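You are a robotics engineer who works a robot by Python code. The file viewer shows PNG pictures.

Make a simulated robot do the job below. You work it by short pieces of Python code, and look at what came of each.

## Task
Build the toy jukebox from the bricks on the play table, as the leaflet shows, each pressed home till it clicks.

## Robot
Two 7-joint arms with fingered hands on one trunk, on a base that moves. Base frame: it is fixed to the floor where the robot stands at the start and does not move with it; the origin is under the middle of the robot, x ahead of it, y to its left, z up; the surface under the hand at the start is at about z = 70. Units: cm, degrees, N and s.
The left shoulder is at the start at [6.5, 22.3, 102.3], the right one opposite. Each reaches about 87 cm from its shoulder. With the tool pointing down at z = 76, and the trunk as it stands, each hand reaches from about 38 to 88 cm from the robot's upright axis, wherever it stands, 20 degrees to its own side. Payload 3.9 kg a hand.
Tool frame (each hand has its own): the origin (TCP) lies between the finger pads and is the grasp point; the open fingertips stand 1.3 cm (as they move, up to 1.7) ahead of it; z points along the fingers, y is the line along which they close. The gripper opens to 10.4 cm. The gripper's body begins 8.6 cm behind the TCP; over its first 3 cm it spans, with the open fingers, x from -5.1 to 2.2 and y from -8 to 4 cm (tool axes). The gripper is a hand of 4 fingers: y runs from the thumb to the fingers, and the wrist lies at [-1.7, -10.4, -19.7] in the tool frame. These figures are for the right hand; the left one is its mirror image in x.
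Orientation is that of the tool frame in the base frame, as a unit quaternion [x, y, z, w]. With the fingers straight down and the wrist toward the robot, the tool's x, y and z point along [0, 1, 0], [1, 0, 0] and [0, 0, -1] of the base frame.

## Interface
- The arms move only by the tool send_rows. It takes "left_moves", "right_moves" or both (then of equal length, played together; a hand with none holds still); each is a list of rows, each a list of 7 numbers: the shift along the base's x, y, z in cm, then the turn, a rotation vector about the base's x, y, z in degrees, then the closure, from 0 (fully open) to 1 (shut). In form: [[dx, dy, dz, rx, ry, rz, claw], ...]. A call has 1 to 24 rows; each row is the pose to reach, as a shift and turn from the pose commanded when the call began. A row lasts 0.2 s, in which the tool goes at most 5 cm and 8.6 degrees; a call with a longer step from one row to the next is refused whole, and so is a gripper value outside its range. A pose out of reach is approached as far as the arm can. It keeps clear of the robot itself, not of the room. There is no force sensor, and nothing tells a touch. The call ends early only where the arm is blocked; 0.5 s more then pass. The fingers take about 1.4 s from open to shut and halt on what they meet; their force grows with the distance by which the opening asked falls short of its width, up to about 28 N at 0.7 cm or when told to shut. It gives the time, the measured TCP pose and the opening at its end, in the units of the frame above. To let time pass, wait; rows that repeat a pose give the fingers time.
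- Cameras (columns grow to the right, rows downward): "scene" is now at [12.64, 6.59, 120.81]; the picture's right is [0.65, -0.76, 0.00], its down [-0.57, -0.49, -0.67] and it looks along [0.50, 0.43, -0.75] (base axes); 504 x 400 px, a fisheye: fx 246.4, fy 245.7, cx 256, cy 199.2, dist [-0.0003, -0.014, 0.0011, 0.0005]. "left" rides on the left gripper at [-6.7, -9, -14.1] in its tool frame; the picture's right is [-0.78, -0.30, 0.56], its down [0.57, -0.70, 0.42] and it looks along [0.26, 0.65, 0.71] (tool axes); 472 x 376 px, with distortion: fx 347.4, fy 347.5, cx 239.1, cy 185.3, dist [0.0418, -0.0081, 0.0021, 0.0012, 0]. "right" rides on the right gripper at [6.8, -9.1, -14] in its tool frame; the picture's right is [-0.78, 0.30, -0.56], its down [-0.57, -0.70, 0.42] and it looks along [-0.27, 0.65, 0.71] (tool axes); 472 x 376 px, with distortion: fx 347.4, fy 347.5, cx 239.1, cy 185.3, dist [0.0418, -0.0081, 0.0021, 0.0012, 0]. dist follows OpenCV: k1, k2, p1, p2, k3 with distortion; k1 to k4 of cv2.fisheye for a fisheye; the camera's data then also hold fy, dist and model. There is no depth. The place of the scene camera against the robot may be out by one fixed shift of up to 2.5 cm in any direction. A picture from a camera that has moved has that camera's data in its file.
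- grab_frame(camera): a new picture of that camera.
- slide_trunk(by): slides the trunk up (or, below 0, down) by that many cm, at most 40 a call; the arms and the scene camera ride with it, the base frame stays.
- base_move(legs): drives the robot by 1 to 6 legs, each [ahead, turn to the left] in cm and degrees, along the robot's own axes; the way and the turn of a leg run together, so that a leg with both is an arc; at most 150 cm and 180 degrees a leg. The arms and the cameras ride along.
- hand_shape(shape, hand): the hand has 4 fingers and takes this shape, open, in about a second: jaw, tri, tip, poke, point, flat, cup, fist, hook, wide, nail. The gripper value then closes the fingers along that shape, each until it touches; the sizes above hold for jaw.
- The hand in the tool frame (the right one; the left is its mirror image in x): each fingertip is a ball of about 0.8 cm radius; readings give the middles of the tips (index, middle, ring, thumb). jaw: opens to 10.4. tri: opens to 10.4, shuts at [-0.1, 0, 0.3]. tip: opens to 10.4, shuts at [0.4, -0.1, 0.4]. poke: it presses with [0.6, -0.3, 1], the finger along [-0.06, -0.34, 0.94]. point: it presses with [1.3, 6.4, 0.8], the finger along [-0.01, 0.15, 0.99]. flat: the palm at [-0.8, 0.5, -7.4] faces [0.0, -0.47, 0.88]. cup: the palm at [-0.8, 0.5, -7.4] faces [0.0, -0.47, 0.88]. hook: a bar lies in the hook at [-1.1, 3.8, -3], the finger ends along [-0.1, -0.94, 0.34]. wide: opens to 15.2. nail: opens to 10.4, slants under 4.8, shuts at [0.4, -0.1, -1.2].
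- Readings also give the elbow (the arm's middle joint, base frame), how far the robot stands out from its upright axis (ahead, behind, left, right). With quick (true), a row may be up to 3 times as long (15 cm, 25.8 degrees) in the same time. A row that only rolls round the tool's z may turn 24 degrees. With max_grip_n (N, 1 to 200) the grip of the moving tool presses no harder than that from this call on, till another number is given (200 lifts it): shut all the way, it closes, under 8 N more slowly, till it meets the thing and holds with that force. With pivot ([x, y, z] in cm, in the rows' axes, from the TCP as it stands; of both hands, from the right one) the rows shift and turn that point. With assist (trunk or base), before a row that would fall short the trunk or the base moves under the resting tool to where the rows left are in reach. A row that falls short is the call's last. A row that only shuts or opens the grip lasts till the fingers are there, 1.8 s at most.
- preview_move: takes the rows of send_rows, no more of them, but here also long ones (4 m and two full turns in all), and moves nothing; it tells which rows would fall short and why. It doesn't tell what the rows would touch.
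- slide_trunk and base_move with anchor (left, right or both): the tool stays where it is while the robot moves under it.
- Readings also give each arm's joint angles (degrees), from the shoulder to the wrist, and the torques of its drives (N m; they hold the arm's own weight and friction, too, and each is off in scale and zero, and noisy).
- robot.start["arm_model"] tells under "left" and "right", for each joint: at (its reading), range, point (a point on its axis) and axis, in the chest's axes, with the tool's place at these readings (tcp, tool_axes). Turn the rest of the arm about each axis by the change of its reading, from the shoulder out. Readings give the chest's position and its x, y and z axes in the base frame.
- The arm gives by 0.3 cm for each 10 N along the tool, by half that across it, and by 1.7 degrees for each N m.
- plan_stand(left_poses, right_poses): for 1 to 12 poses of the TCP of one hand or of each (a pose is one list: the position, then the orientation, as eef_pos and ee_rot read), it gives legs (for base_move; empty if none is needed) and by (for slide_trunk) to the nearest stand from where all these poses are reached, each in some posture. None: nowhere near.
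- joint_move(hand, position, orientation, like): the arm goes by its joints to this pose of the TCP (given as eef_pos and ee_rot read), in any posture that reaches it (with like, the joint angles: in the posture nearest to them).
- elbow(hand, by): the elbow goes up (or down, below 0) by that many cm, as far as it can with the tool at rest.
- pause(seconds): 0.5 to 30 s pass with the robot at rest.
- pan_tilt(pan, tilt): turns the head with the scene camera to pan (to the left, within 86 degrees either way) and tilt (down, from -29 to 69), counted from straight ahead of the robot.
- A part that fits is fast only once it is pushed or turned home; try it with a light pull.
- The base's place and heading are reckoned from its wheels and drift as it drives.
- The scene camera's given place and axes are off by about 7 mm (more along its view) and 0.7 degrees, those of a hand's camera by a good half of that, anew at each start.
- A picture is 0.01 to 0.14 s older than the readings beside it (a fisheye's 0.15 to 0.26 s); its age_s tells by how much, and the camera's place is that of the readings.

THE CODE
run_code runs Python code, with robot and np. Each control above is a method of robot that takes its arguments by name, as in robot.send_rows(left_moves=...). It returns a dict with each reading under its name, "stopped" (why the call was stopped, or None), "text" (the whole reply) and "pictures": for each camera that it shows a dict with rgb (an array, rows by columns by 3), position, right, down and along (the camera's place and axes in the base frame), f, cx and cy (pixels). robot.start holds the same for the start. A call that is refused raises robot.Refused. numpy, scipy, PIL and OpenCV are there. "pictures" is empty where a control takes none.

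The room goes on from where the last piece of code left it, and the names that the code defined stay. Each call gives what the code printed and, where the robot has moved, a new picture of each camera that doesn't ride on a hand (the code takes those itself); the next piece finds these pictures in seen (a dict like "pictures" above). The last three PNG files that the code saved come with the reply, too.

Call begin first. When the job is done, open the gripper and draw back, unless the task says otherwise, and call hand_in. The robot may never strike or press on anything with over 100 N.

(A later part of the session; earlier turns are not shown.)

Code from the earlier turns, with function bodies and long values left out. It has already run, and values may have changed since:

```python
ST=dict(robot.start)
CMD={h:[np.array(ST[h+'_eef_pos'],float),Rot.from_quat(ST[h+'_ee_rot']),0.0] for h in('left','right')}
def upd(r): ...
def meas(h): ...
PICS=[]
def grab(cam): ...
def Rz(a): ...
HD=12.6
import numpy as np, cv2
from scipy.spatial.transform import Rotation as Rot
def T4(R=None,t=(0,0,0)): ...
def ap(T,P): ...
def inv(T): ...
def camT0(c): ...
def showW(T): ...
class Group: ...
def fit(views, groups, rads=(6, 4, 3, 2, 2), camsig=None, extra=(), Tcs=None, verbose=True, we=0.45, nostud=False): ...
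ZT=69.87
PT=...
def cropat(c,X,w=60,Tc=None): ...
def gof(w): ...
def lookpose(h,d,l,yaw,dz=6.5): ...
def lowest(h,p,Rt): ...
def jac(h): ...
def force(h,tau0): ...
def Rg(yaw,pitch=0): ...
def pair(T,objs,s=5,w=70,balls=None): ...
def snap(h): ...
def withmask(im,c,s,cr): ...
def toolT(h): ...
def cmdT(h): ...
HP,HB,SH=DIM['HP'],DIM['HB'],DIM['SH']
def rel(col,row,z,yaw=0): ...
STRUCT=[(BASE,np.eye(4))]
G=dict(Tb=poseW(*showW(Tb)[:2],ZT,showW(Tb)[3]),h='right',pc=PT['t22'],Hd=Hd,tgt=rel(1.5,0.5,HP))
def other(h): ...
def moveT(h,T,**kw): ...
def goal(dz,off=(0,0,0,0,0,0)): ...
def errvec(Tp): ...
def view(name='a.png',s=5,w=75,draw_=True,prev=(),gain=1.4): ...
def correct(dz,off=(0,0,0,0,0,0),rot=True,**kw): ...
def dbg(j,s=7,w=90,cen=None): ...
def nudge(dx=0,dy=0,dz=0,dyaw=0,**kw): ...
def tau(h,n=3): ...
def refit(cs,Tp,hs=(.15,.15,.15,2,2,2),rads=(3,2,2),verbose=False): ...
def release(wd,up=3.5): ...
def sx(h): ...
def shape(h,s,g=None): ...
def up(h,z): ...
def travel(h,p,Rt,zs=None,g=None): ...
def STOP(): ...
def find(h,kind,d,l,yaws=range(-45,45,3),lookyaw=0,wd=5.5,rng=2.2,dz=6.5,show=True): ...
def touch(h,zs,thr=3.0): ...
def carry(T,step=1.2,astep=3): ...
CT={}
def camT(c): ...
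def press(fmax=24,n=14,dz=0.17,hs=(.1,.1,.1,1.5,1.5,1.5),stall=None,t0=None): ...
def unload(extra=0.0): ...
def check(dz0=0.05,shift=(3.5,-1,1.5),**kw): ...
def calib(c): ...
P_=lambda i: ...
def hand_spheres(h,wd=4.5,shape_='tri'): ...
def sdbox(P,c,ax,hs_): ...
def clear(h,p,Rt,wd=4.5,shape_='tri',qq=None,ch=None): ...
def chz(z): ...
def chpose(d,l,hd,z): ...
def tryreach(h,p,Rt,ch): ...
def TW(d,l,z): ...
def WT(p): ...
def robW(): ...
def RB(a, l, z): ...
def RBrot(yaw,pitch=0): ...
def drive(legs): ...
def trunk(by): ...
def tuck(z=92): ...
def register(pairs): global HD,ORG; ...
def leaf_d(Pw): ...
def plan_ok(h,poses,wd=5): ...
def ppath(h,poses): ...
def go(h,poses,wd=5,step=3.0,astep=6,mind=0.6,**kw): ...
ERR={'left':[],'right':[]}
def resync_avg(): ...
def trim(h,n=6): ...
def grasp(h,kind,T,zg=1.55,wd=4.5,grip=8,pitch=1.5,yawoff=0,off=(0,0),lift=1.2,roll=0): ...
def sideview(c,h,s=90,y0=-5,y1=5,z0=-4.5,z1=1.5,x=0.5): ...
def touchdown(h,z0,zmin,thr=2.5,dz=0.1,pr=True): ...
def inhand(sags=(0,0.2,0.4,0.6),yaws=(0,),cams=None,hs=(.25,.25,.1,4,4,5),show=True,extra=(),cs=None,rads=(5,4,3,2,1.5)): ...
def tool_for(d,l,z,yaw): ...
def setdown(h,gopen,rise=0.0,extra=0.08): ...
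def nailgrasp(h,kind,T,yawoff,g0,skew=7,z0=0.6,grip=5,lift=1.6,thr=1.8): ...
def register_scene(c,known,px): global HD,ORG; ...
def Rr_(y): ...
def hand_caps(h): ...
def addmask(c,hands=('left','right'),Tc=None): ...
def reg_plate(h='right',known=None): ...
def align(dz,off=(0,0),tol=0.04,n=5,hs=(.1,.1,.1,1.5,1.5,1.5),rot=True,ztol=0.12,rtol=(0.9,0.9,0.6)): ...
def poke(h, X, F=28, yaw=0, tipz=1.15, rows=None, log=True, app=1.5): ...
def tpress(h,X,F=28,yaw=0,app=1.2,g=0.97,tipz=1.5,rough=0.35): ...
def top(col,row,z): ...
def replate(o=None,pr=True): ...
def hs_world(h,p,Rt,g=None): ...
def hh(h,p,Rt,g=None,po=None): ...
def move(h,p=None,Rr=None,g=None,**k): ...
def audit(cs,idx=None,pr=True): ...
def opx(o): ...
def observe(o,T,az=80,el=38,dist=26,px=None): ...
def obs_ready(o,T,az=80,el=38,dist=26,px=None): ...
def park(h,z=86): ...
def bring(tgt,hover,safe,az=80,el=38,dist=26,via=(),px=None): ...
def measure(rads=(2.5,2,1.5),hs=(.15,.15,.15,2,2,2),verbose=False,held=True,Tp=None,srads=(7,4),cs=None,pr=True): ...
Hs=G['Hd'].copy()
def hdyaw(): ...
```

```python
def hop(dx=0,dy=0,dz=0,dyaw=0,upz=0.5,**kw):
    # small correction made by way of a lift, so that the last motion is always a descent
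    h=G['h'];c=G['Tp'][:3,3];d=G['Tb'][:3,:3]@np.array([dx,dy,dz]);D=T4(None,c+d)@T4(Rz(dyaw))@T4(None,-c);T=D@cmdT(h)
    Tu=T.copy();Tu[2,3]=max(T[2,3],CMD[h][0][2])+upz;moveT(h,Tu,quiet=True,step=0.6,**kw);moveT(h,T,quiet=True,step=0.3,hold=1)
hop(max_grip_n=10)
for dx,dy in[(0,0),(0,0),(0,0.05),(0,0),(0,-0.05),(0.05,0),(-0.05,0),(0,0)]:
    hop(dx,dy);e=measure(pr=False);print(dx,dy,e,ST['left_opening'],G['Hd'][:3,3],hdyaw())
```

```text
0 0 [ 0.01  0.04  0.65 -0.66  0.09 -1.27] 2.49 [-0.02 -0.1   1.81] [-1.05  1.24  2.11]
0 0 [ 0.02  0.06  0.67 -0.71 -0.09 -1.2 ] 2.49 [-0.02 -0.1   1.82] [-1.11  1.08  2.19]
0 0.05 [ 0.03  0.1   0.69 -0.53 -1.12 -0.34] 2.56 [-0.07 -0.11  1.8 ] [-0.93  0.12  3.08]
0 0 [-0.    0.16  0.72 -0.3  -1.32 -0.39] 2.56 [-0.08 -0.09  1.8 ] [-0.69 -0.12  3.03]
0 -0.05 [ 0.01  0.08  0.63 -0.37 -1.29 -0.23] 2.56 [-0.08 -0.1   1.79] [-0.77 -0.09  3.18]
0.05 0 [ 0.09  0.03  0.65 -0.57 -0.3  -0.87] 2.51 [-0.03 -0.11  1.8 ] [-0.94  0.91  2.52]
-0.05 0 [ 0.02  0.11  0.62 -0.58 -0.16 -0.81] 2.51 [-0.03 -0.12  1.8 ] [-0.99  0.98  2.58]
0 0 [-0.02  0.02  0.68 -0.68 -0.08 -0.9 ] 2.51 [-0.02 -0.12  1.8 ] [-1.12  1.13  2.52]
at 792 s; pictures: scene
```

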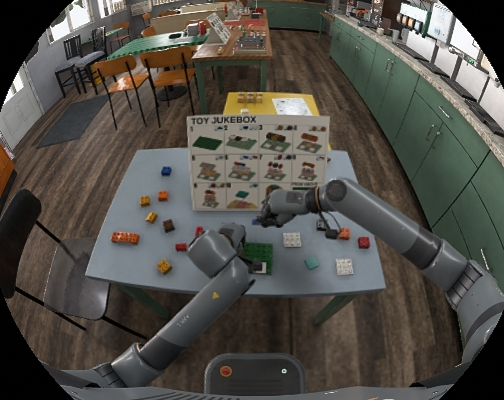

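```python
def seat(fmax=22,tries=7,tol=0.055,ytol=1.1,off=(0,0),fstall=16,done=0.27,dz=0.17,hs=(.1,.1,.1,1.5,1.5,1.5),lift=0.22):
    h=G['h'];n=len(ERR[h]);t0=tau(h,1);G['tau0']=t0;off=np.array(off,float)
    for k in range(tries):
        e=errvec(G['Tp'])
        # come down to a light touch
        for i in range(6):
            nudge(dz=-max(0.13,e[2]-0.42));F=force(h,t0);e=measure(hs=hs,pr=False)
            if F[2]<-2.2 or e[2]<0.33: break
        ok=np.abs(e[:2]-off).max()<tol+0.008*k and abs(e[5])<ytol+0.1*k
        print('try',k,'touch',e,'F',F.round(1),'OK' if ok else '')
        if ok or e[2]<done:
            for i in range(16):
                nudge(dz=-dz);F=force(h,t0);e=measure(hs=hs,pr=False)
                print('   F',F.round(1),'z %.2f'%(meas(h)[0][2]-ZT),'op',ST[h+'_opening'],'err',e,'Hdz %.2f'%G['Hd'][2,3])
                if F[2]<-fmax or (F[2]<-fstall and e[2]>done): break
            if e[2]<=done: del ERR[h][n:];return True
            p=CMD[h][0].copy();p[2]=meas(h)[0][2]-0.1;move(h,p,step=0.4,quiet=True)
        # lift clear of the studs and correct
        nudge(dz=0.2+lift);e=measure(hs=hs,pr=False)
        align(0.6,off,tol=0.03,n=4,ztol=0.1,rtol=(1.2,1.2,0.45))
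    del ERR[h][n:];return False
align(0.6,(0,0.01),tol=0.03,rtol=(1.2,1.2,0.45),ztol=0.1)
print(seat());view()
```

```text
err [ 0.    0.04  0.65 -0.78 -0.07 -0.26] | inl [(524, 0.84, 22), (72, 0.51, 3), (225, 0.77, 22), (63, 0.84, 4)] | plate [46.86  5.85 -4.6 ] | Hd [-0.02 -0.12  1.81]
try 0 touch [ 0.    0.06  0.41 -0.74  0.79  0.84] F [-0.6 -0.2 -3.3] 
err [ 0.03  0.06  0.65 -0.26 -0.1   0.18] | inl [(504, 0.86, 22), (77, 0.73, 3), (223, 0.81, 21), (74, 0.76, 4)] | plate [46.88  5.85 -4.59] | Hd [-0.03 -0.14  1.78]
err [ 0.05 -0.03  0.64 -0.29 -0.07  0.17] | inl [(508, 0.87, 22), (77, 0.77, 3), (222, 0.74, 20), (60, 0.85, 4)] | plate [46.9   5.83 -4.61] | Hd [-0.03 -0.14  1.78]
err [ 0.03 -0.03  0.63 -0.29 -0.05  0.13] | inl [(510, 0.87, 22), (77, 0.82, 3), (221, 0.74, 20), (67, 0.79, 4)] | plate [46.9   5.82 -4.61] | Hd [-0.03 -0.14  1.78]
err [-0.06 -0.03  0.62 -0.42 -0.07  0.23] | inl [(520, 0.86, 22), (71, 0.72, 3), (223, 0.76, 20), (62, 0.71, 4)] | plate [46.91  5.79 -4.61] | Hd [-0.03 -0.14  1.78]
try 1 touch [-0.05 -0.04  0.35 -0.39  0.24  0.47] F [ 0.3 -0.8 -4. ] OK
   F [ 1.2 -1.3 -6.5] z 2.77 op 2.63 err [-0.05 -0.03  0.34 -0.32  0.4   0.32] Hdz 1.75
   F [ 1.7 -1.8 -9.8] z 2.76 op 2.67 err [-0.04 -0.02  0.34 -0.12  0.33  0.2 ] Hdz 1.74
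   F [  1.7  -2.2 -11.2] z 2.75 op 2.71 err [-0.05 -0.02  0.33 -0.27  0.54  0.15] Hdz 1.74
   F [  3.4  -3.  -15.6] z 2.74 op 2.72 err [-0.03 -0.02  0.34 -0.26  0.49  0.11] Hdz 1.72
   F [  5.1  -3.7 -19.8] z 2.56 op 2.76 err [-0.05 -0.02  0.33 -0.34  0.85 -0.06] Hdz 1.72
err [-0.03 -0.04  0.46 -0.08 -0.99  0.22] | inl [(585, 0.74, 22), (65, 0.74, 3), (225, 0.67, 20), (73, 0.73, 4)] | plate [46.86  5.68 -5.24] | Hd [-0.02 -0.16  1.78]
err [-0.03 -0.03  0.54  0.32 -1.12  0.42] | inl [(552, 0.72, 21), (78, 0.69, 3), (193, 0.66, 19), (64, 0.78, 4)] | plate [46.84  5.69 -5.49] | Hd [ 0.   -0.11  1.84]
try 2 touch [-0.04 -0.01  0.35  0.48 -0.28  0.47] F [-0.1 -0.5 -2.9] OK
   F [-0.6 -0.6 -4. ] z 2.75 op 2.64 err [-0.05 -0.    0.34  0.39 -0.09  0.39] Hdz 1.76
   F [ 0.8 -1.5 -8.4] z 2.74 op 2.64 err [-0.04 -0.01  0.34  0.32 -0.09  0.35] Hdz 1.74
   F [  1.7  -2.3 -11.9] z 2.74 op 2.65 err [-0.04 -0.01  0.33  0.11  0.01  0.34] Hdz 1.75
   F [  2.2  -2.7 -13.6] z 2.65 op 2.7 err [-0.05 -0.01  0.33 -0.04  0.21  0.29] Hdz 1.73
   F [  3.7  -3.4 -17.6] z 2.64 op 2.71 err [-0.04 -0.01  0.33 -0.13  0.12  0.18] Hdz 1.72
err [-0.06 -0.04  0.5   0.02 -0.58  0.74] | inl [(530, 0.77, 22), (70, 0.66, 3), (208, 0.56, 20), (58, 0.67, 4)] | plate [46.85  5.62 -5.7 ] | Hd [ 0.04 -0.11  1.82]
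err [-0.04 -0.03  0.48  0.28 -1.16  0.91] | inl [(542, 0.73, 22), (75, 0.79, 3), (217, 0.49, 19), (96, 0.7, 4)] | plate [46.8   5.63 -6.96] | Hd [ 0.05 -0.11  1.81]
err [-0.03 -0.01  0.54  0.45 -1.28  0.95] | inl [(503, 0.75, 20), (73, 0.75, 3), (242, 0.57, 18), (89, 0.72, 4)] | plate [46.83  5.67 -7.58] | Hd [ 0.06 -0.06  1.86]
err [-0.03 -0.03  0.61  0.17  0.01  1.21] | inl [(482, 0.82, 20), (80, 0.69, 3), (205, 0.67, 16), (101, 0.65, 4)] | plate [46.83  5.66 -8.7 ] | Hd [ 0.06 -0.06  1.86]
try 3 touch [-0.06 -0.03  0.35 -0.52  1.1   0.67] F [ 0.4 -0.6 -2.6] OK
   F [ 0.8 -0.8 -6.1] z 2.73 op 2.66 err [-0.05 -0.02  0.35 -0.35  1.    0.6 ] Hdz 1.72
   F [  3.8  -2.2 -11.3] z 2.72 op 2.66 err [-0.06 -0.02  0.34 -0.48  1.19  0.44] Hdz 1.72
   F [  2.9  -2.3 -12.1] z 2.71 op 2.67 err [-0.06 -0.01  0.33 -0.32  1.18  0.17] Hdz 1.73
   F [  1.8  -2.7 -15.4] z 2.71 op 2.67 err [-0.05 -0.02  0.33 -0.46  1.33  0.29] Hdz 1.72
   F [  1.8  -3.3 -16.9] z 2.70 op 2.7 err [-0.06 -0.02  0.33 -0.45  1.49  0.27] Hdz 1.72
err [-0.02 -0.04  0.81 -0.31 -0.31  0.42] | inl [(516, 0.88, 22), (83, 0.69, 3), (222, 0.7, 20), (99, 0.89, 4)] | plate [46.85  5.8  -7.34] | Hd [ 0.02 -0.17  1.75]
err [-0.07  0.06  0.65 -0.26 -0.22 -0.53] | inl [(525, 0.84, 22), (64, 0.66, 3), (219, 0.76, 19), (96, 0.77, 4)] | plate [46.84  5.82 -7.34] | Hd [ 0.06 -0.16  1.74]
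err [-0.07  0.03  0.62 -0.37 -0.14  0.04] | inl [(522, 0.85, 22), (83, 0.59, 3), (220, 0.7, 19), (97, 0.76, 4)] | plate [46.85  5.81 -7.36] | Hd [ 0.06 -0.17  1.74]
err [-0.05  0.04  0.63 -0.35 -0.35  0.02] | inl [(523, 0.84, 22), (65, 0.65, 3), (217, 0.69, 19), (95, 0.8, 4)] | plate [46.85  5.81 -7.36] | Hd [ 0.05 -0.17  1.74]
try 4 touch [-0.06 -0.03  0.35 -0.42 -0.15  0.38] F [ 2.3 -1.2 -5.6] OK
   F [ 1.9 -1.2 -6.8] z 2.65 op 2.74 err [-0.06 -0.03  0.34 -0.48 -0.06  0.45] Hdz 1.72
   F [  2.4  -1.6 -10. ] z 2.64 op 2.74 err [-0.05 -0.02  0.34 -0.39 -0.1   0.33] Hdz 1.72
   F [  2.5  -2.  -11.3] z 2.64 op 2.74 err [-0.05 -0.02  0.34 -0.56  0.09  0.3 ] Hdz 1.72
   F [  4.   -2.7 -15.6] z 2.63 op 2.72 err [-0.04 -0.01  0.35 -0.49  0.23  0.07] Hdz 1.71
   F [  6.8  -3.8 -20.9] z 2.72 op 2.74 err [-0.06 -0.02  0.34 -0.7   0.59  0.33] Hdz 1.71
err [-0.05 -0.03  0.48 -0.16 -1.2   0.71] | inl [(578, 0.71, 22), (76, 0.67, 3), (223, 0.51, 19), (100, 0.72, 4)] | plate [46.68  5.55 -8.94] | Hd [ 0.09 -0.14  1.79]
err [-0.03 -0.03  0.53 -0.03 -0.85  0.99] | inl [(493, 0.81, 22), (74, 0.69, 3), (220, 0.53, 18), (94, 0.77, 4)] | plate [46.67  5.55 -9.74] | Hd [ 0.09 -0.12  1.81]
err [-0.04 -0.02  0.51 -0.02 -0.4   0.91] | inl [(504, 0.78, 22), (70, 0.76, 3), (220, 0.52, 19), (97, 0.64, 4)] | plate [ 46.63   5.55 -10.36] | Hd [ 0.09 -0.11  1.81]
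err [-0.05 -0.02  0.6   0.07 -0.28  0.91] | inl [(492, 0.83, 20), (81, 0.81, 3), (214, 0.65, 17), (92, 0.67, 4)] | plate [ 46.62   5.53 -11.32] | Hd [ 0.11 -0.08  1.84]
try 5 touch [-0.05 -0.01  0.35 -0.21  0.67  0.41] F [ 2.6 -1.3 -6.1] OK
   F [ 1.9  0.2 -6.9] z 2.62 op 2.75 err [-0.06 -0.02  0.34 -0.44  0.78  0.37] Hdz 1.72
   F [  2.2  -1.5 -10.4] z 2.62 op 2.75 err [-0.06 -0.01  0.34 -0.36  0.77  0.39] Hdz 1.71
   F [  3.6  -0.7 -12.7] z 2.61 op 2.75 err [-0.06 -0.02  0.34 -0.58  0.95  0.44] Hdz 1.71
   F [  3.7  -1.1 -15.8] z 2.61 op 2.75 err [-0.07 -0.02  0.34 -0.6   1.03  0.56] Hdz 1.70
   F [  6.4  -2.2 -21.2] z 2.60 op 2.72 err [-0.06 -0.03  0.34 -0.73  1.1   0.46] Hdz 1.69
err [-0.06 -0.03  0.44 -0.39  0.27  0.89] | inl [(524, 0.77, 22), (70, 0.64, 3), (247, 0.54, 18), (93, 0.68, 4)] | plate [ 46.58   5.55 -11.63] | Hd [ 0.11 -0.15  1.77]
err [-0.04 -0.03  0.5  -0.15 -0.06  0.96] | inl [(498, 0.8, 22), (62, 0.77, 3), (256, 0.48, 17), (89, 0.7, 4)] | plate [ 46.57   5.53 -12.28] | Hd [ 0.11 -0.12  1.81]
err [-0.05 -0.03  0.56 -0.11  0.09  1.06] | inl [(514, 0.77, 20), (80, 0.71, 3), (205, 0.64, 17), (78, 0.69, 4)] | plate [ 46.55   5.45 -13.28] | Hd [ 0.12 -0.09  1.84]
err [-0.04 -0.01  0.53  0.11 -0.43  0.99] | inl [(486, 0.81, 20), (70, 0.76, 3), (225, 0.6, 17), (64, 0.78, 4)] | plate [ 46.48   5.43 -14.04] | Hd [ 0.1  -0.09  1.84]
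try 6 touch [-0.05 -0.02  0.35 -0.22  0.79  0.35] F [-0.3 -0.4 -4.1] OK
   F [ 1.8 -1.3 -8.8] z 2.69 op 2.72 err [-0.05 -0.01  0.34 -0.25  0.72  0.31] Hdz 1.71
   F [ 1.7 -1.5 -9.9] z 2.68 op 2.72 err [-0.05 -0.02  0.33 -0.57  0.97  0.45] Hdz 1.71
   F [  3.8  -2.4 -14.6] z 2.68 op 2.72 err [-0.05 -0.02  0.34 -0.47  0.97  0.38] Hdz 1.70
   F [  3.5  -2.7 -15.5] z 2.67 op 2.7 err [-0.05 -0.01  0.33 -0.48  1.    0.22] Hdz 1.71
   F [  5.3  -3.5 -19.8] z 2.67 op 2.71 err [-0.05 -0.01  0.33 -0.65  1.07  0.13] Hdz 1.71
err [-0.05 -0.01  0.53  0.22 -1.09  0.88] | inl [(518, 0.77, 21), (75, 0.73, 3), (214, 0.53, 18), (72, 0.61, 4)] | plate [ 46.44   5.54 -14.36] | Hd [ 0.13 -0.1   1.81]
err [-0.07 -0.01  0.58  0.58 -0.62  0.97] | inl [(511, 0.72, 21), (76, 0.82, 3), (234, 0.53, 19), (33, 0.85, 2)] | plate [ 46.5    5.7  -14.46] | Hd [ 0.13 -0.1   1.79]
err [ 0.06  0.04  0.79 -0.03 -0.17 -0.77] | inl [(516, 0.85, 22), (74, 0.8, 3), (239, 0.65, 19), (74, 0.76, 4)] | plate [ 46.48   5.76 -14.2 ] | Hd [ 0.11 -0.16  1.73]
err [-0.03  0.03  0.68 -0.13 -0.13 -0.28] | inl [(538, 0.83, 22), (73, 0.79, 3), (242, 0.63, 19), (73, 0.82, 4)] | plate [ 46.48   5.76 -14.21] | Hd [ 0.1  -0.17  1.73]
False
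at 850 s; pictures: scene, a.png
```

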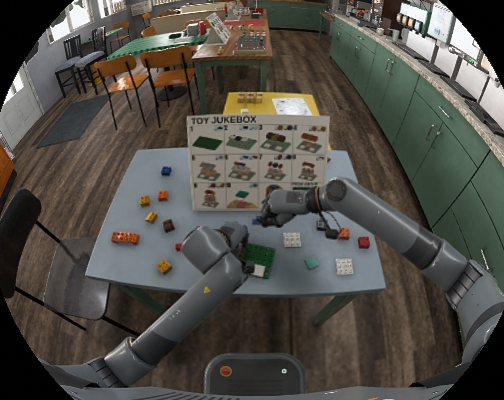

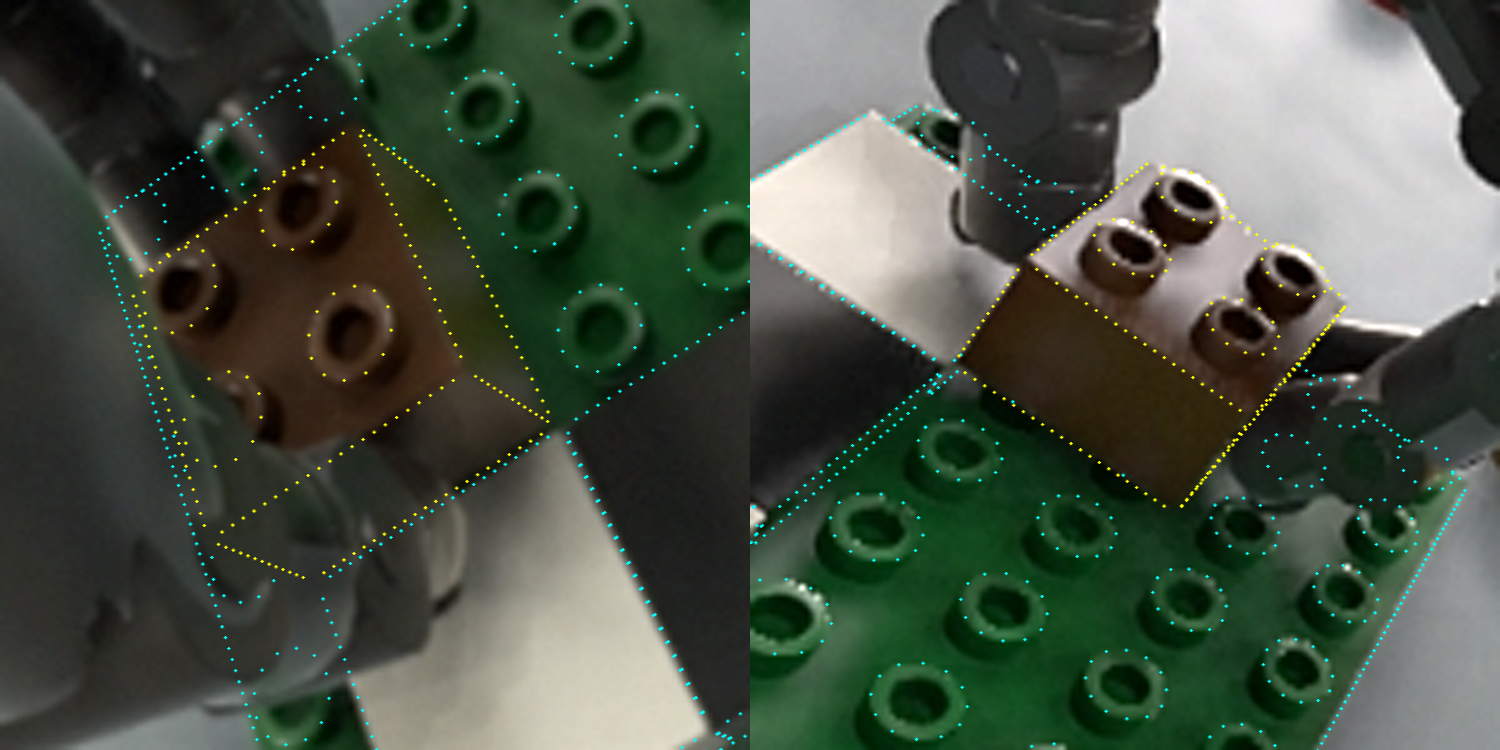

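```python
def seat(fmax=34,tries=5,eng=0.375,off=(0,0),done=0.12,dz=0.2,hs=(.1,.1,.1,1.5,1.5,1.5),tolf=0.07,pr=True):
    h=G['h'];n=len(ERR[h]);t0=tau(h,1);G['tau0']=t0;off=np.array(off,float)
    for k in range(tries):
        e=errvec(G['Tp'])
        for i in range(7):
            nudge(dz=-max(0.14,e[2]-0.42));F=force(h,t0);e=measure(hs=hs,pr=False)
            if F[2]<-3.5 or e[2]<0.3: break
        ok=e[2]<eng and np.abs(e[:2]-off).max()<tolf+0.03
        print('try',k,'touch',e,'F',F.round(1),'ENGAGED' if ok else '')
        if ok:
            L_=[]
            for i in range(16):
                nudge(dz=-dz);F=force(h,t0);e=measure(hs=hs,pr=False);L_.append('%.2f@%.0f'%(e[2],-F[2]))
                if F[2]<-fmax: break
            print('   ',' '.join(L_),'| last F',F.round(1),'err',e,'Hd',G['Hd'][:3,3],'op',ST[h+'_opening']);del ERR[h][n:];return e[2]<=done
        if k==tries-1: break
        nudge(dz=0.4);e=measure(hs=hs,pr=False)
        align(0.62,off,tol=0.03,n=4,ztol=0.1,rtol=(1.2,1.2,0.6))
    del ERR[h][n:];return False
print(seat(off=(-0.03,-0.01)));view()
```

```text
try 0 touch [-0.05 -0.02  0.36 -0.15  0.17  0.31] F [ 1.3 -1.1 -5.9] ENGAGED
    0.35@6 0.34@10 0.33@14 0.33@17 0.33@21 0.33@25 0.33@29 0.33@32 0.32@35 | last F [  6.5  -4.9 -34.6] err [-0.05 -0.01  0.32 -0.68  0.94 -0.03] Hd [ 0.19 -0.23  1.68] op 2.84
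False
at 856 s; pictures: scene, a.png
```

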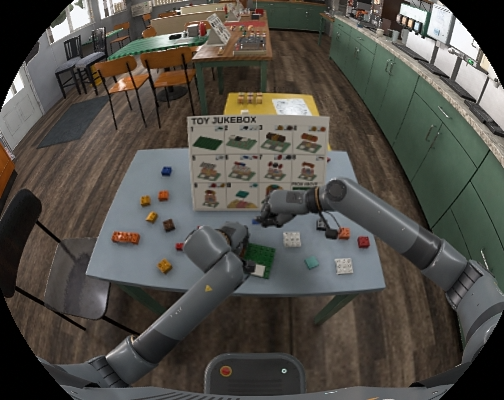

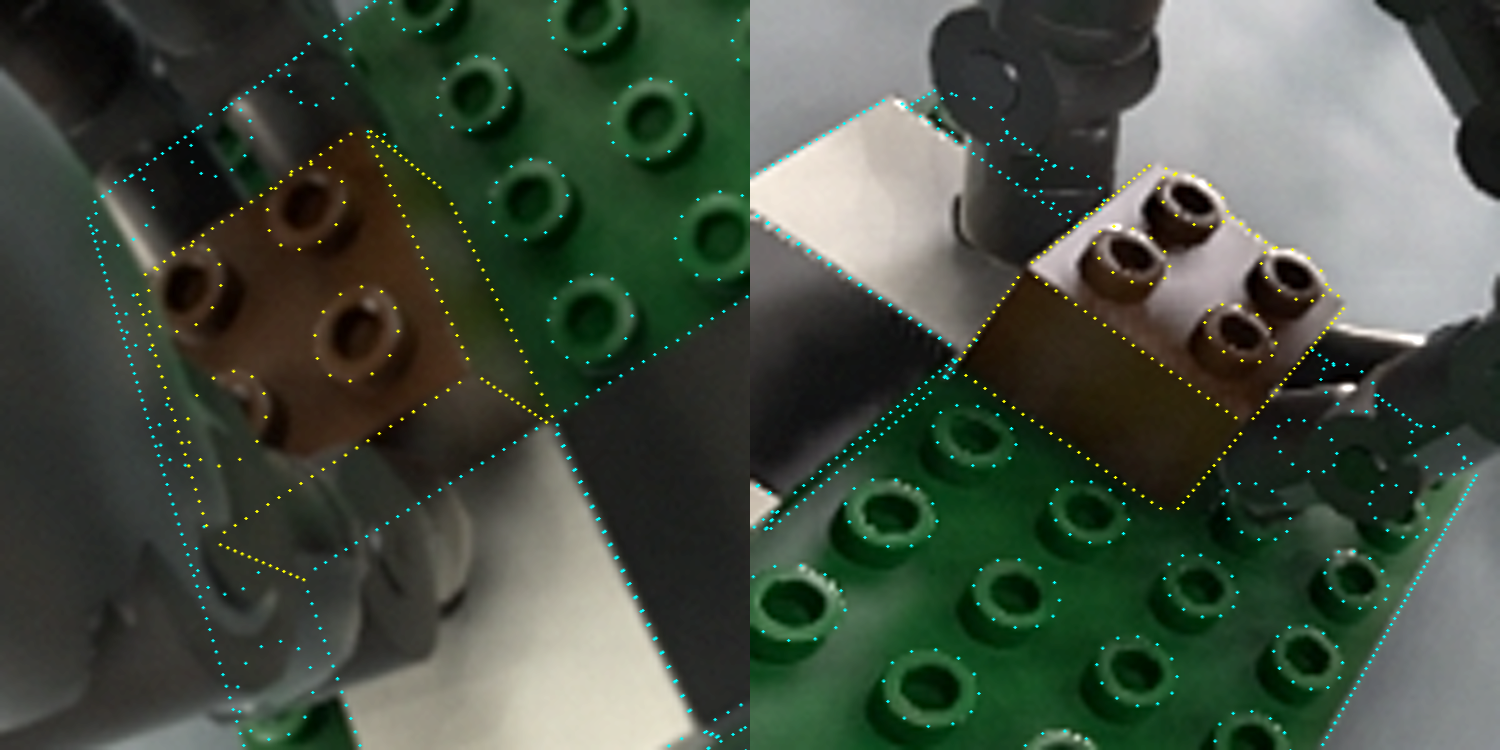

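```python
def release(wd,up=3.5):
    h=G['h'];p=CMD[h][0].copy();n=len(ERR[h]);p[2]=meas(h)[0][2]-0.05
    move(h,p,step=0.3,quiet=True);move(h,g=gof(wd),hold=1,quiet=True,max_grip_n=200);del ERR[h][n:];move(h,CMD[h][0]+[0,0,up],step=1.0,quiet=True)
def tpress(h,X,F=28,yaw=0,app=1.2,g=0.97,tipz=1.5,start=0.75,track=None,back=0.12):
    Rt=Rg(showW(G['Tb'])[3]+yaw,1.0);p=ap(G['Tb'],X)+[0,0,tipz]
    if ST[h+'_shape']!='tri' or abs(CMD[h][2]-g)>1e-3: shape(h,'tri');move(h,g=g,hold=2,quiet=True,max_grip_n=200)
    assert move(h,p+[0,0,app+0.5],Rt,quiet=True,step=2,hold=1);move(h,p+[0,0,start],quiet=True,step=0.6,hold=1);t0=tau(h,1);n=len(ERR[h]);L_=[];yv=Rt.apply([0,1,0]);f=np.zeros(3)
    for dz in np.arange(0.25-start,2.6,0.25):
        ok=move(h,p-[0,0,dz]-yv*back*max(0,-f[2])/10,quiet=True,hold=1,step=0.3);f=force(h,t0);L_.append('%.2f@%.0f'%(meas(h)[0][2]-p[2],-f[2]))
        if f[2]<-F or not ok: break
    print('tpress',np.round(X,1),' '.join(L_),'F',f.round(1))
    move(h,p+[0,0,0.1],quiet=True,step=0.4);move(h,p+[0,0,app+0.5],quiet=True,step=1);del ERR[h][n:]
release(4.5,2.6)
e=measure(Tp=goal(0.33),held=False)
tpress('left',top(1.5,2.5,HP+HB+SH),F=28)
e=check(0.05)
```

```text
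err [-0.02 -0.01  0.33 -0.54  0.27 -0.03] | inl [(559, 0.88, 25), (90, 0.9, 3), (284, 0.59, 24), (72, 0.62, 4)] | plate [ 46.44   5.63 -14.75] | Hd [ 0.19 -0.23  1.68]
tpress [-3.2  0.   3. ] 0.49@0 0.24@1 0.20@5 0.09@7 0.05@10 -0.27@10 -0.28@15 -0.29@19 -0.30@24 -0.31@27 -0.31@33 F [  4.6  -1.8 -32.8]
err [-0.03 -0.01  0.   -0.    0.58  0.17] | inl [(505, 0.77, 25), (87, 0.67, 4), (277, 0.55, 24), (82, 0.77, 4)] | plate [ 46.26   5.65 -13.86] | Hd [ 0.19 -0.23  1.68]
at 874 s; pictures: scene, a.png
```

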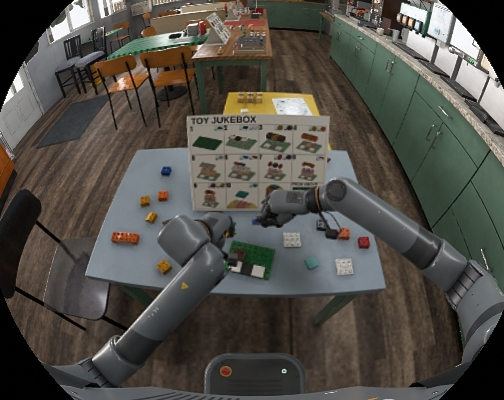

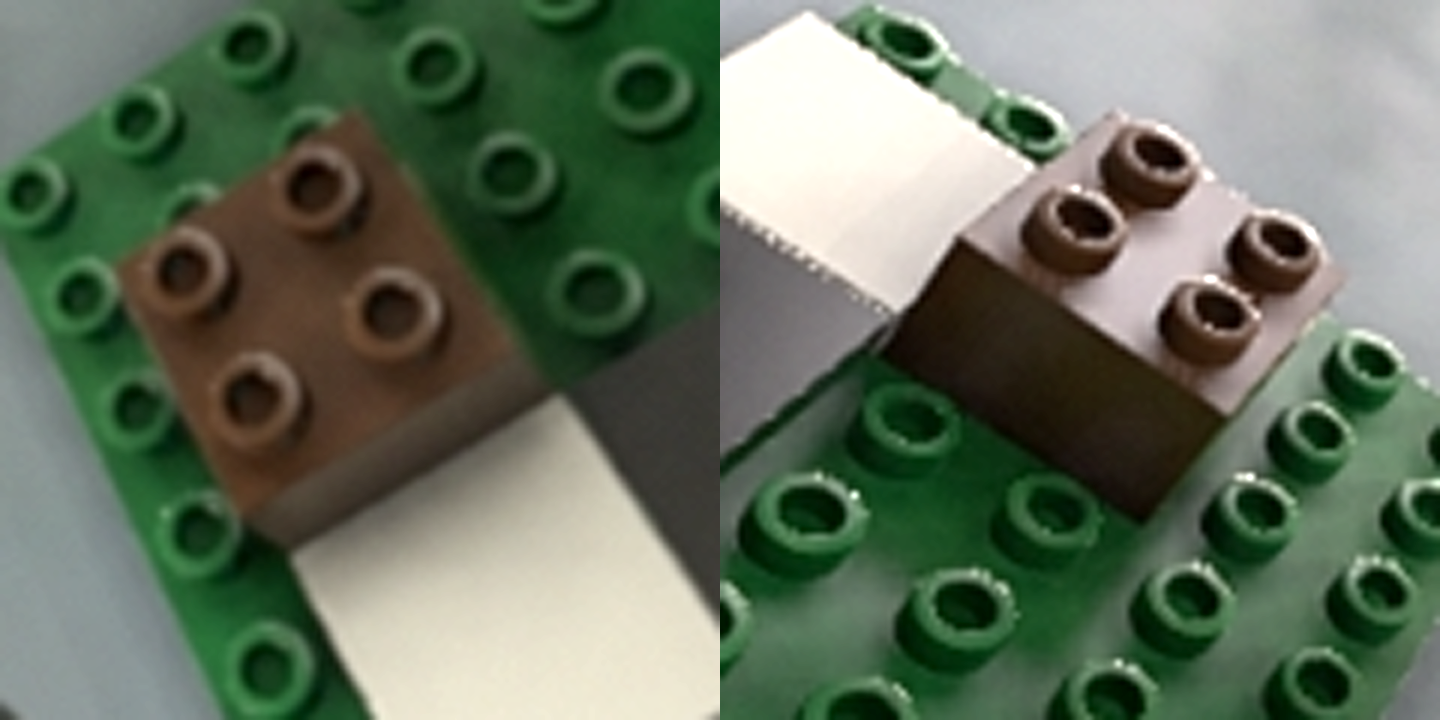

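```python
import inspect
print(len(STRUCT))
if len(STRUCT)==4: STRUCT.append((PT['b22'],rel(1.5,2.5,HP)))
print(G.keys())
```

```text
4
dict_keys(['Tb', 'h', 'pc', 'Hd', 'tgt', 'Tp', 'cs', 'r', 'tau0'])
at 874 s; pictures: none, as the robot has not moved
```

```python
from PIL import Image
c=grab('scene');Image.fromarray(c['rgb']).resize((1260,1000),Image.LANCZOS).save('s.png')
for h in ['left','right']: print(h,WT(meas(h)[0]),ST[h+'_joint angles'],ST[h+'_shape'])
```

```text
left [47.3  12.33 77.51] [-2.0, 18.9, -37.4, 118.8, -3.1, -71.0, 28.6] tri
right [53.32  1.11 78.42] [28.8, 44.9, -44.4, 99.2, 97.0, -41.8, -55.0] fist
at 874 s; pictures: s.png
```

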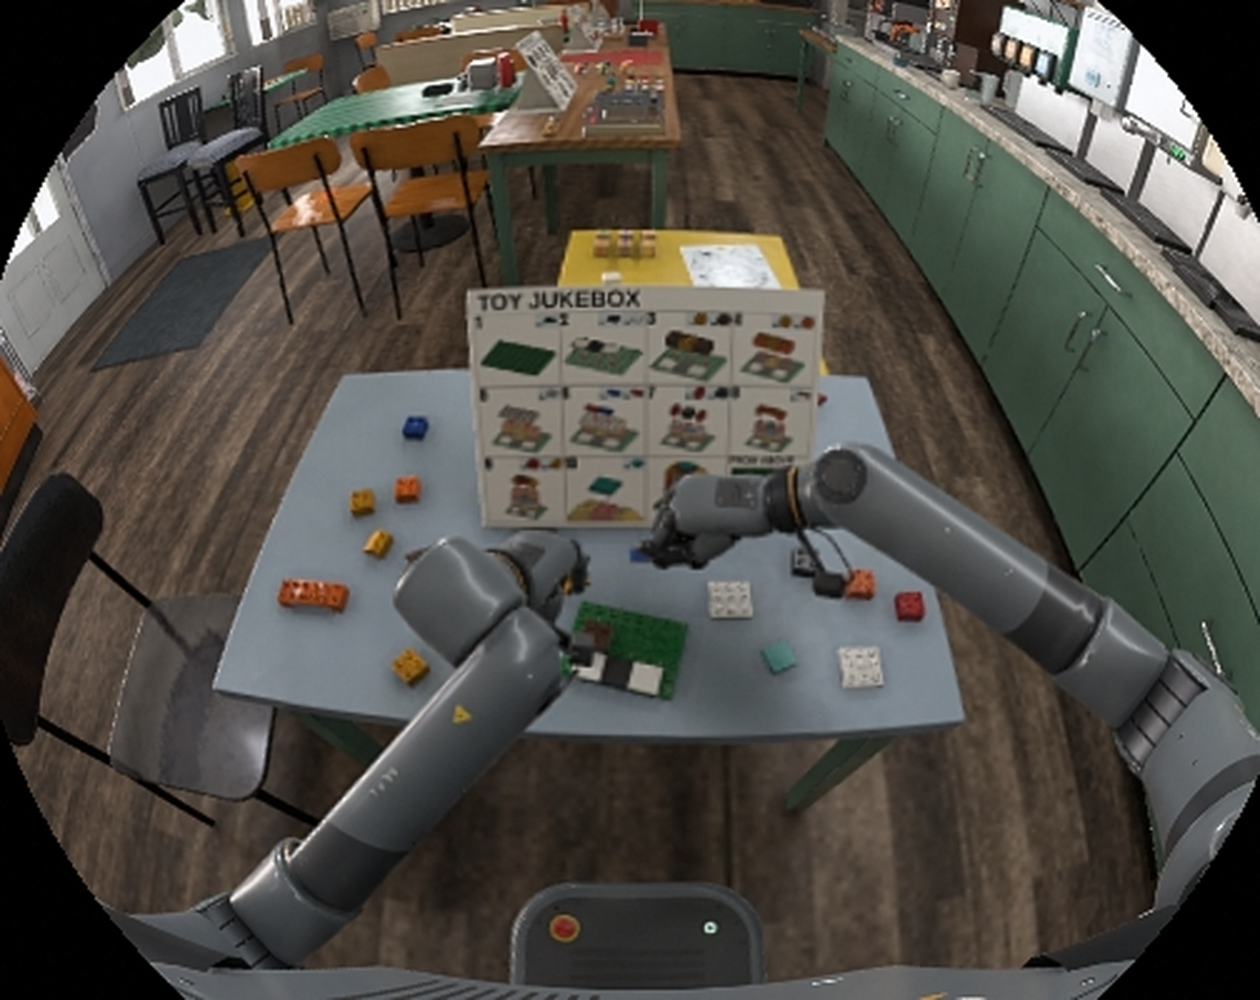

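```python
up('left',ZT+10)
T=find('left','b22',42,29.5,yaws=range(-45,45,3),lookyaw=10)
print(ST['left_joint angles'])
```

```text
view 0 grp 0: 171 edge pts inl 0.88 med 0.17 | 4 studs med 0.25
  located [ 42.62  30.05  69.87 -40.52] score 3.03
[-31.1, 26.9, -14.7, 134.5, -2.5, -64.4, 33.5]
at 878 s; pictures: scene, f.png
```

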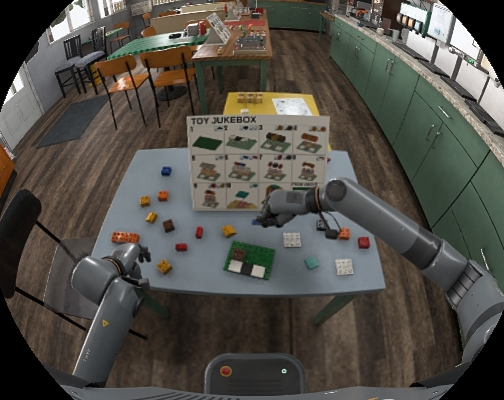

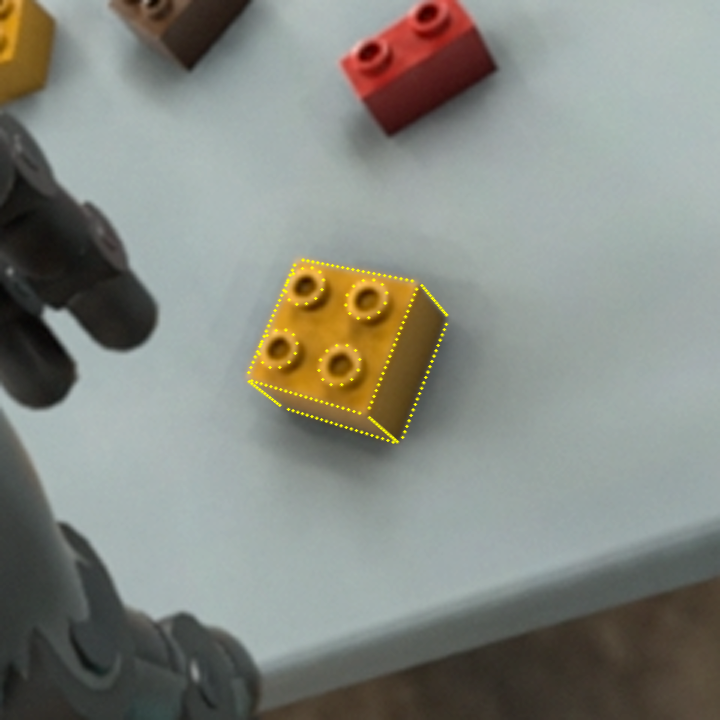

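```python
grasp('left','b22',T,zg=1.9,wd=4.5,grip=10,pitch=0)
inhand()
print(G['Hd'][:3,3],showW(toolT('left')@G['Hd']),ST['left_joint angles'])
```

```text
trim [-0.04  0.02 -0.05] down: z 1.95 F [ 0.1 -0.  -0.3]
closed 2.6 [[-0.91, 2.09, 0.39], [1.15, 2.1, 0.44], [2.95, -0.73, -6.22], [0.03, -2.22, 0.33]]
lifted 2.61 [[-0.91, 2.09, 0.39], [1.15, 2.1, 0.44], [2.95, -0.57, -6.39], [0.03, -2.22, 0.33]]
  start 0 0 score 119 [0.07 0.02 2.  ] [-40.18  -0.34   0.2 ]
  start 0.2 0 score 117 [0.1  0.09 2.09] [-40.39  -0.29   0.06]
  start 0.4 0 score 110 [0.14 0.16 2.23] [-40.53  -0.56  -0.17]
[0.07 0.02 2.  ] [ 42.67  30.08  71.05 -40.15  -0.31   0.19] [-14.5, 53.1, -19.4, 122.1, 48.1, -47.4, -11.1]
at 885 s; pictures: scene, h.png
```

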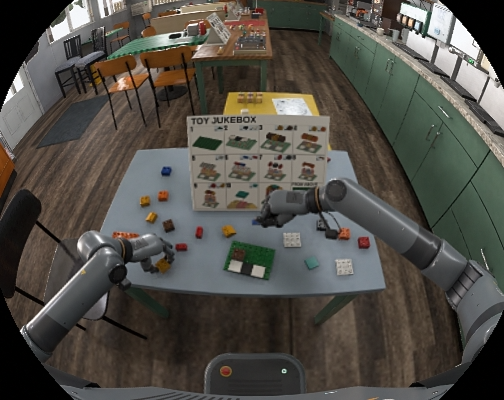

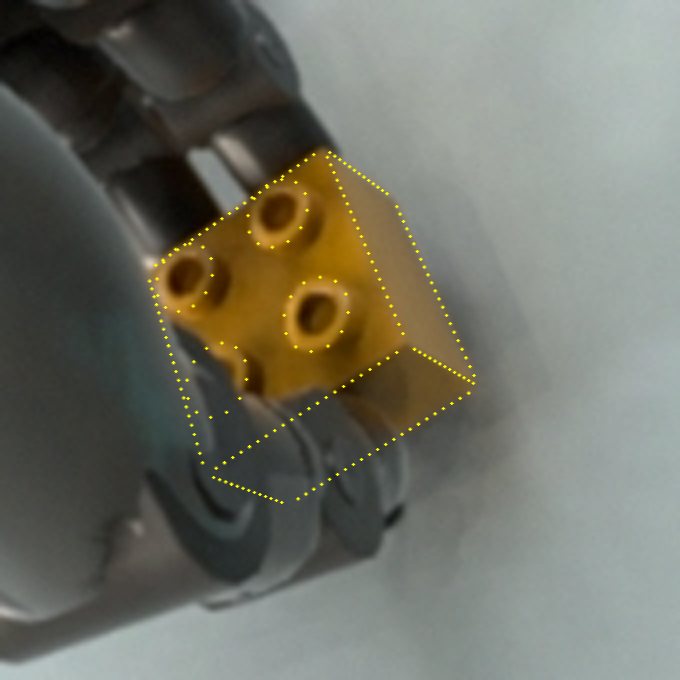

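```python
move('right',CMD['right'][0]+Rz(HD).apply([-2,-8,3]),quiet=True)
bring(rel(3.5,2.5,HP),hover=2.9,safe=6.0)
view()
```

```text
preview: every row is in reach
left at [46.33  5.65 77.88] q [  4.  15. -47. 114.  -8. -75.  38.] elbow [11. 32. 89.] min clear 14.1 arm clear 14.1
opening 2.51
err [0.11 0.02 2.99 0.64 0.08 0.49] | inl [(347, 0.76, 16), (102, 0.92, 3), (417, 0.69, 22), (74, 0.82, 4)] | plate [ 46.19   5.67 -13.8 ] | Hd [ 0.04 -0.09  1.95]
err [0.11 0.02 2.99 0.61 0.09 0.51] | inl [(347, 0.76, 16), (102, 0.91, 3), (417, 0.68, 22), (75, 0.83, 4)] | plate [ 46.17   5.68 -13.79] | Hd [ 0.04 -0.09  1.94]
at 894 s; pictures: scene, a.png
```

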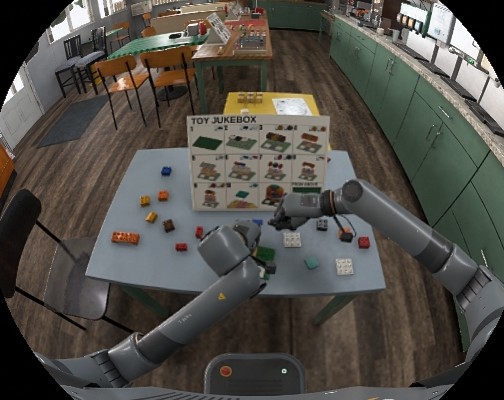

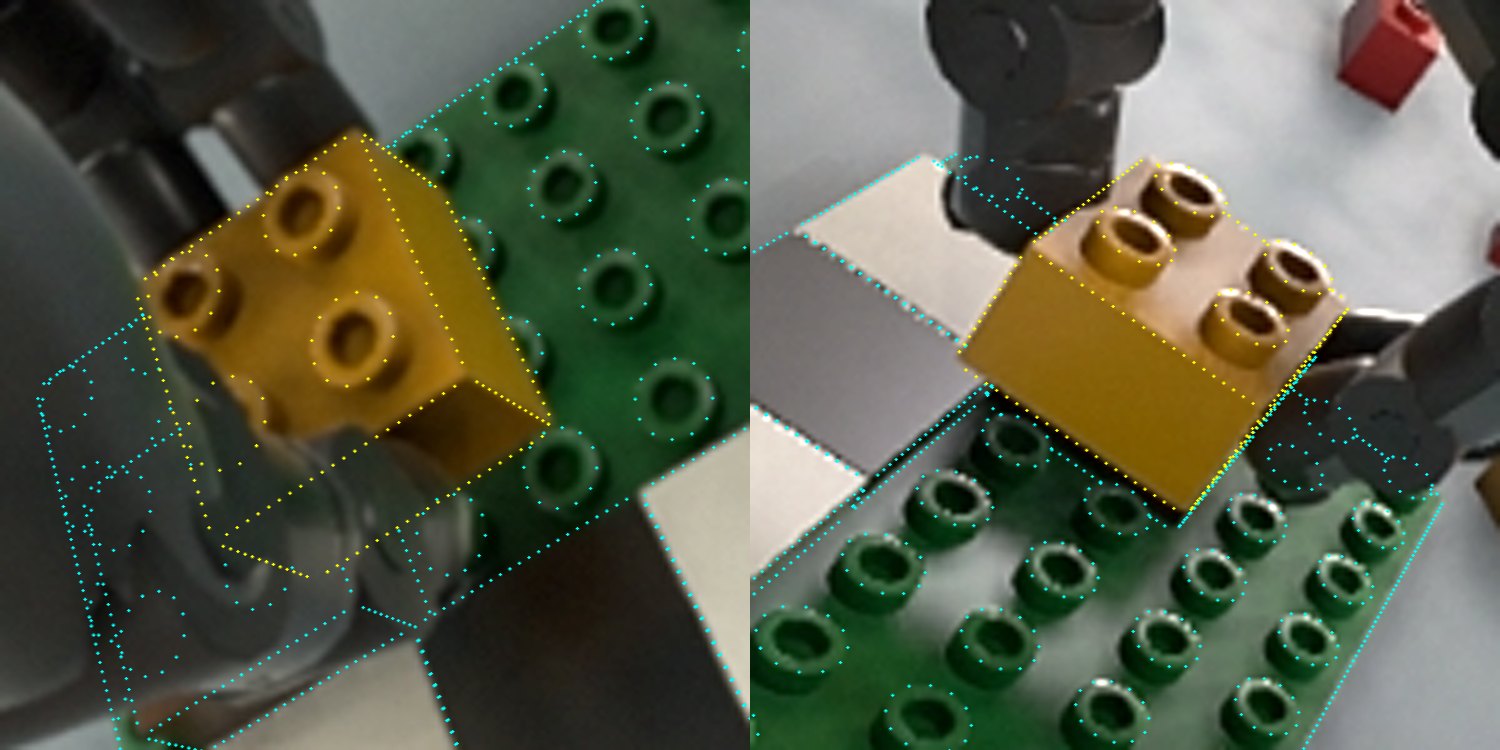

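```python
align(2.2,off=(0.12,0.05),tol=0.06)
align(0.85,off=(0.07,0.05),tol=0.05)
align(0.6,off=(0.01,0.01),tol=0.03)
ok=seat(fmax=14,tries=3)
print(ok);view()
```

```text
err [0.1  0.06 2.22 0.52 0.01 0.5 ] | inl [(358, 0.71, 15), (98, 0.89, 3), (379, 0.69, 19), (75, 0.96, 4)] | plate [ 46.15   5.7  -13.77] | Hd [ 0.03 -0.09  1.95]
err [0.13 0.06 0.89 0.74 0.01 0.53] | inl [(353, 0.8, 15), (101, 0.88, 3), (331, 0.77, 17), (76, 0.91, 4)] | plate [ 46.15   5.68 -13.8 ] | Hd [ 0.04 -0.09  1.95]
err [0.11 0.04 0.89 0.69 0.08 0.53] | inl [(344, 0.81, 15), (102, 0.9, 3), (331, 0.76, 17), (76, 0.88, 4)] | plate [ 46.16   5.68 -13.81] | Hd [ 0.04 -0.09  1.94]
err [0.01 0.03 0.67 0.58 0.   0.54] | inl [(325, 0.81, 15), (103, 0.86, 3), (333, 0.74, 17), (76, 0.89, 4)] | plate [ 46.17   5.71 -13.76] | Hd [ 0.04 -0.1   1.94]
try 0 touch [-0.06 -0.    0.33  0.44  0.68  0.34] F [ 0.1 -0.7 -4.1] ENGAGED
    0.32@7 0.29@11 0.28@15 | last F [  2.2  -3.2 -15.2] err [-0.06 -0.    0.28  0.72  1.19  0.38] Hd [ 0.12 -0.12  1.84] op 2.52
False
at 902 s; pictures: scene, a.png
```

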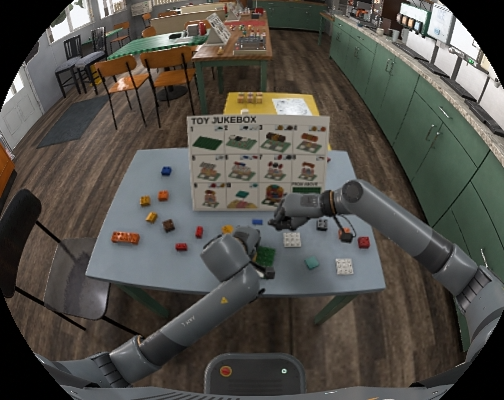

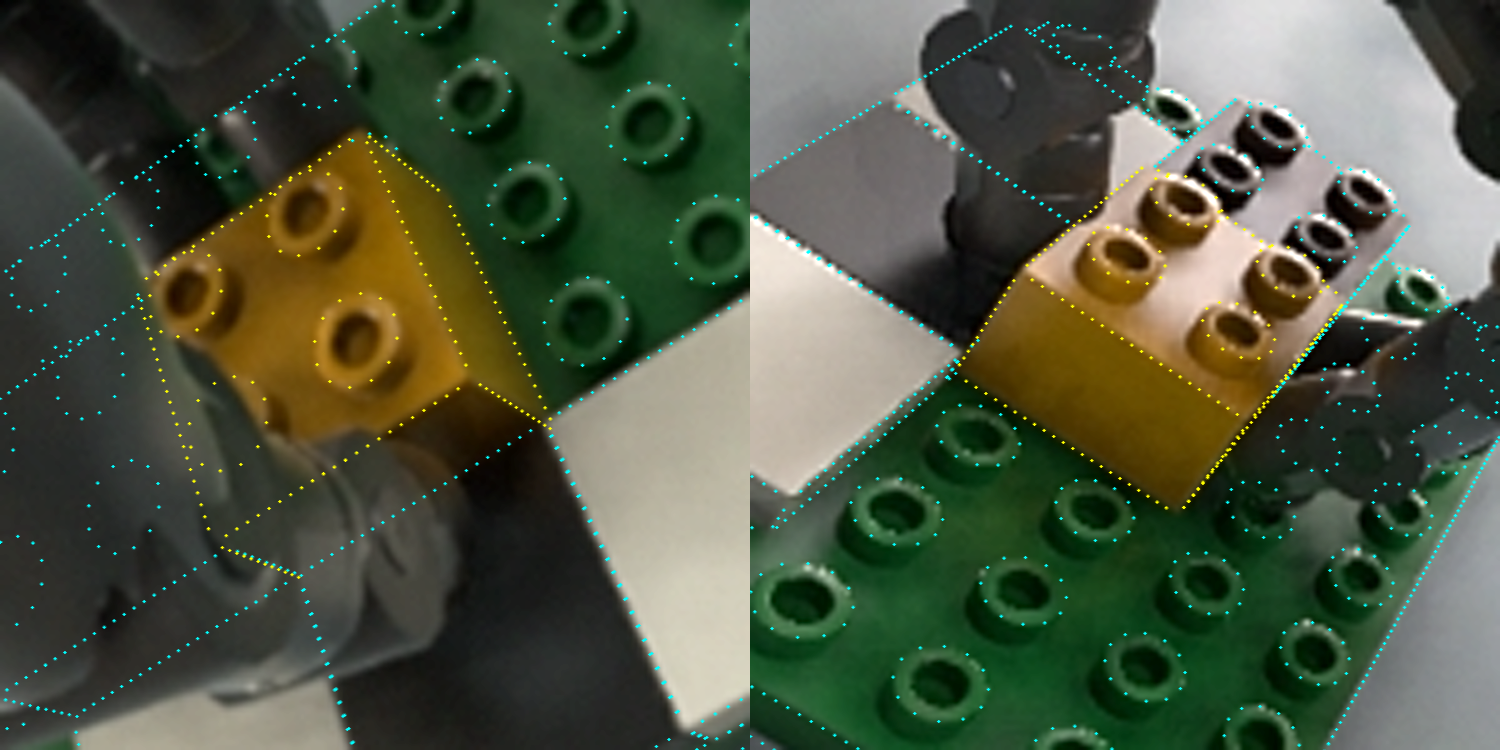

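```python
release(4.5)
tpress('left',top(3.5,2.5,HP+HB),F=28,start=1.0)
e=check(0.05)
```

```text
tpress [0.  0.  2.6] 0.72@0 0.58@1 0.58@6 0.56@9 0.34@12 0.28@14 0.33@18 0.32@23 0.40@28 0.30@32 F [ -1.   -3.  -31.8]
err [-0.01 -0.   -0.01 -0.05  0.13  0.33] | inl [(736, 0.86, 22), (91, 0.97, 4), (432, 0.75, 28), (74, 0.73, 4)] | plate [ 46.18   5.7  -13.81] | Hd [ 0.12 -0.12  1.84]
at 920 s; pictures: scene, a.png
```

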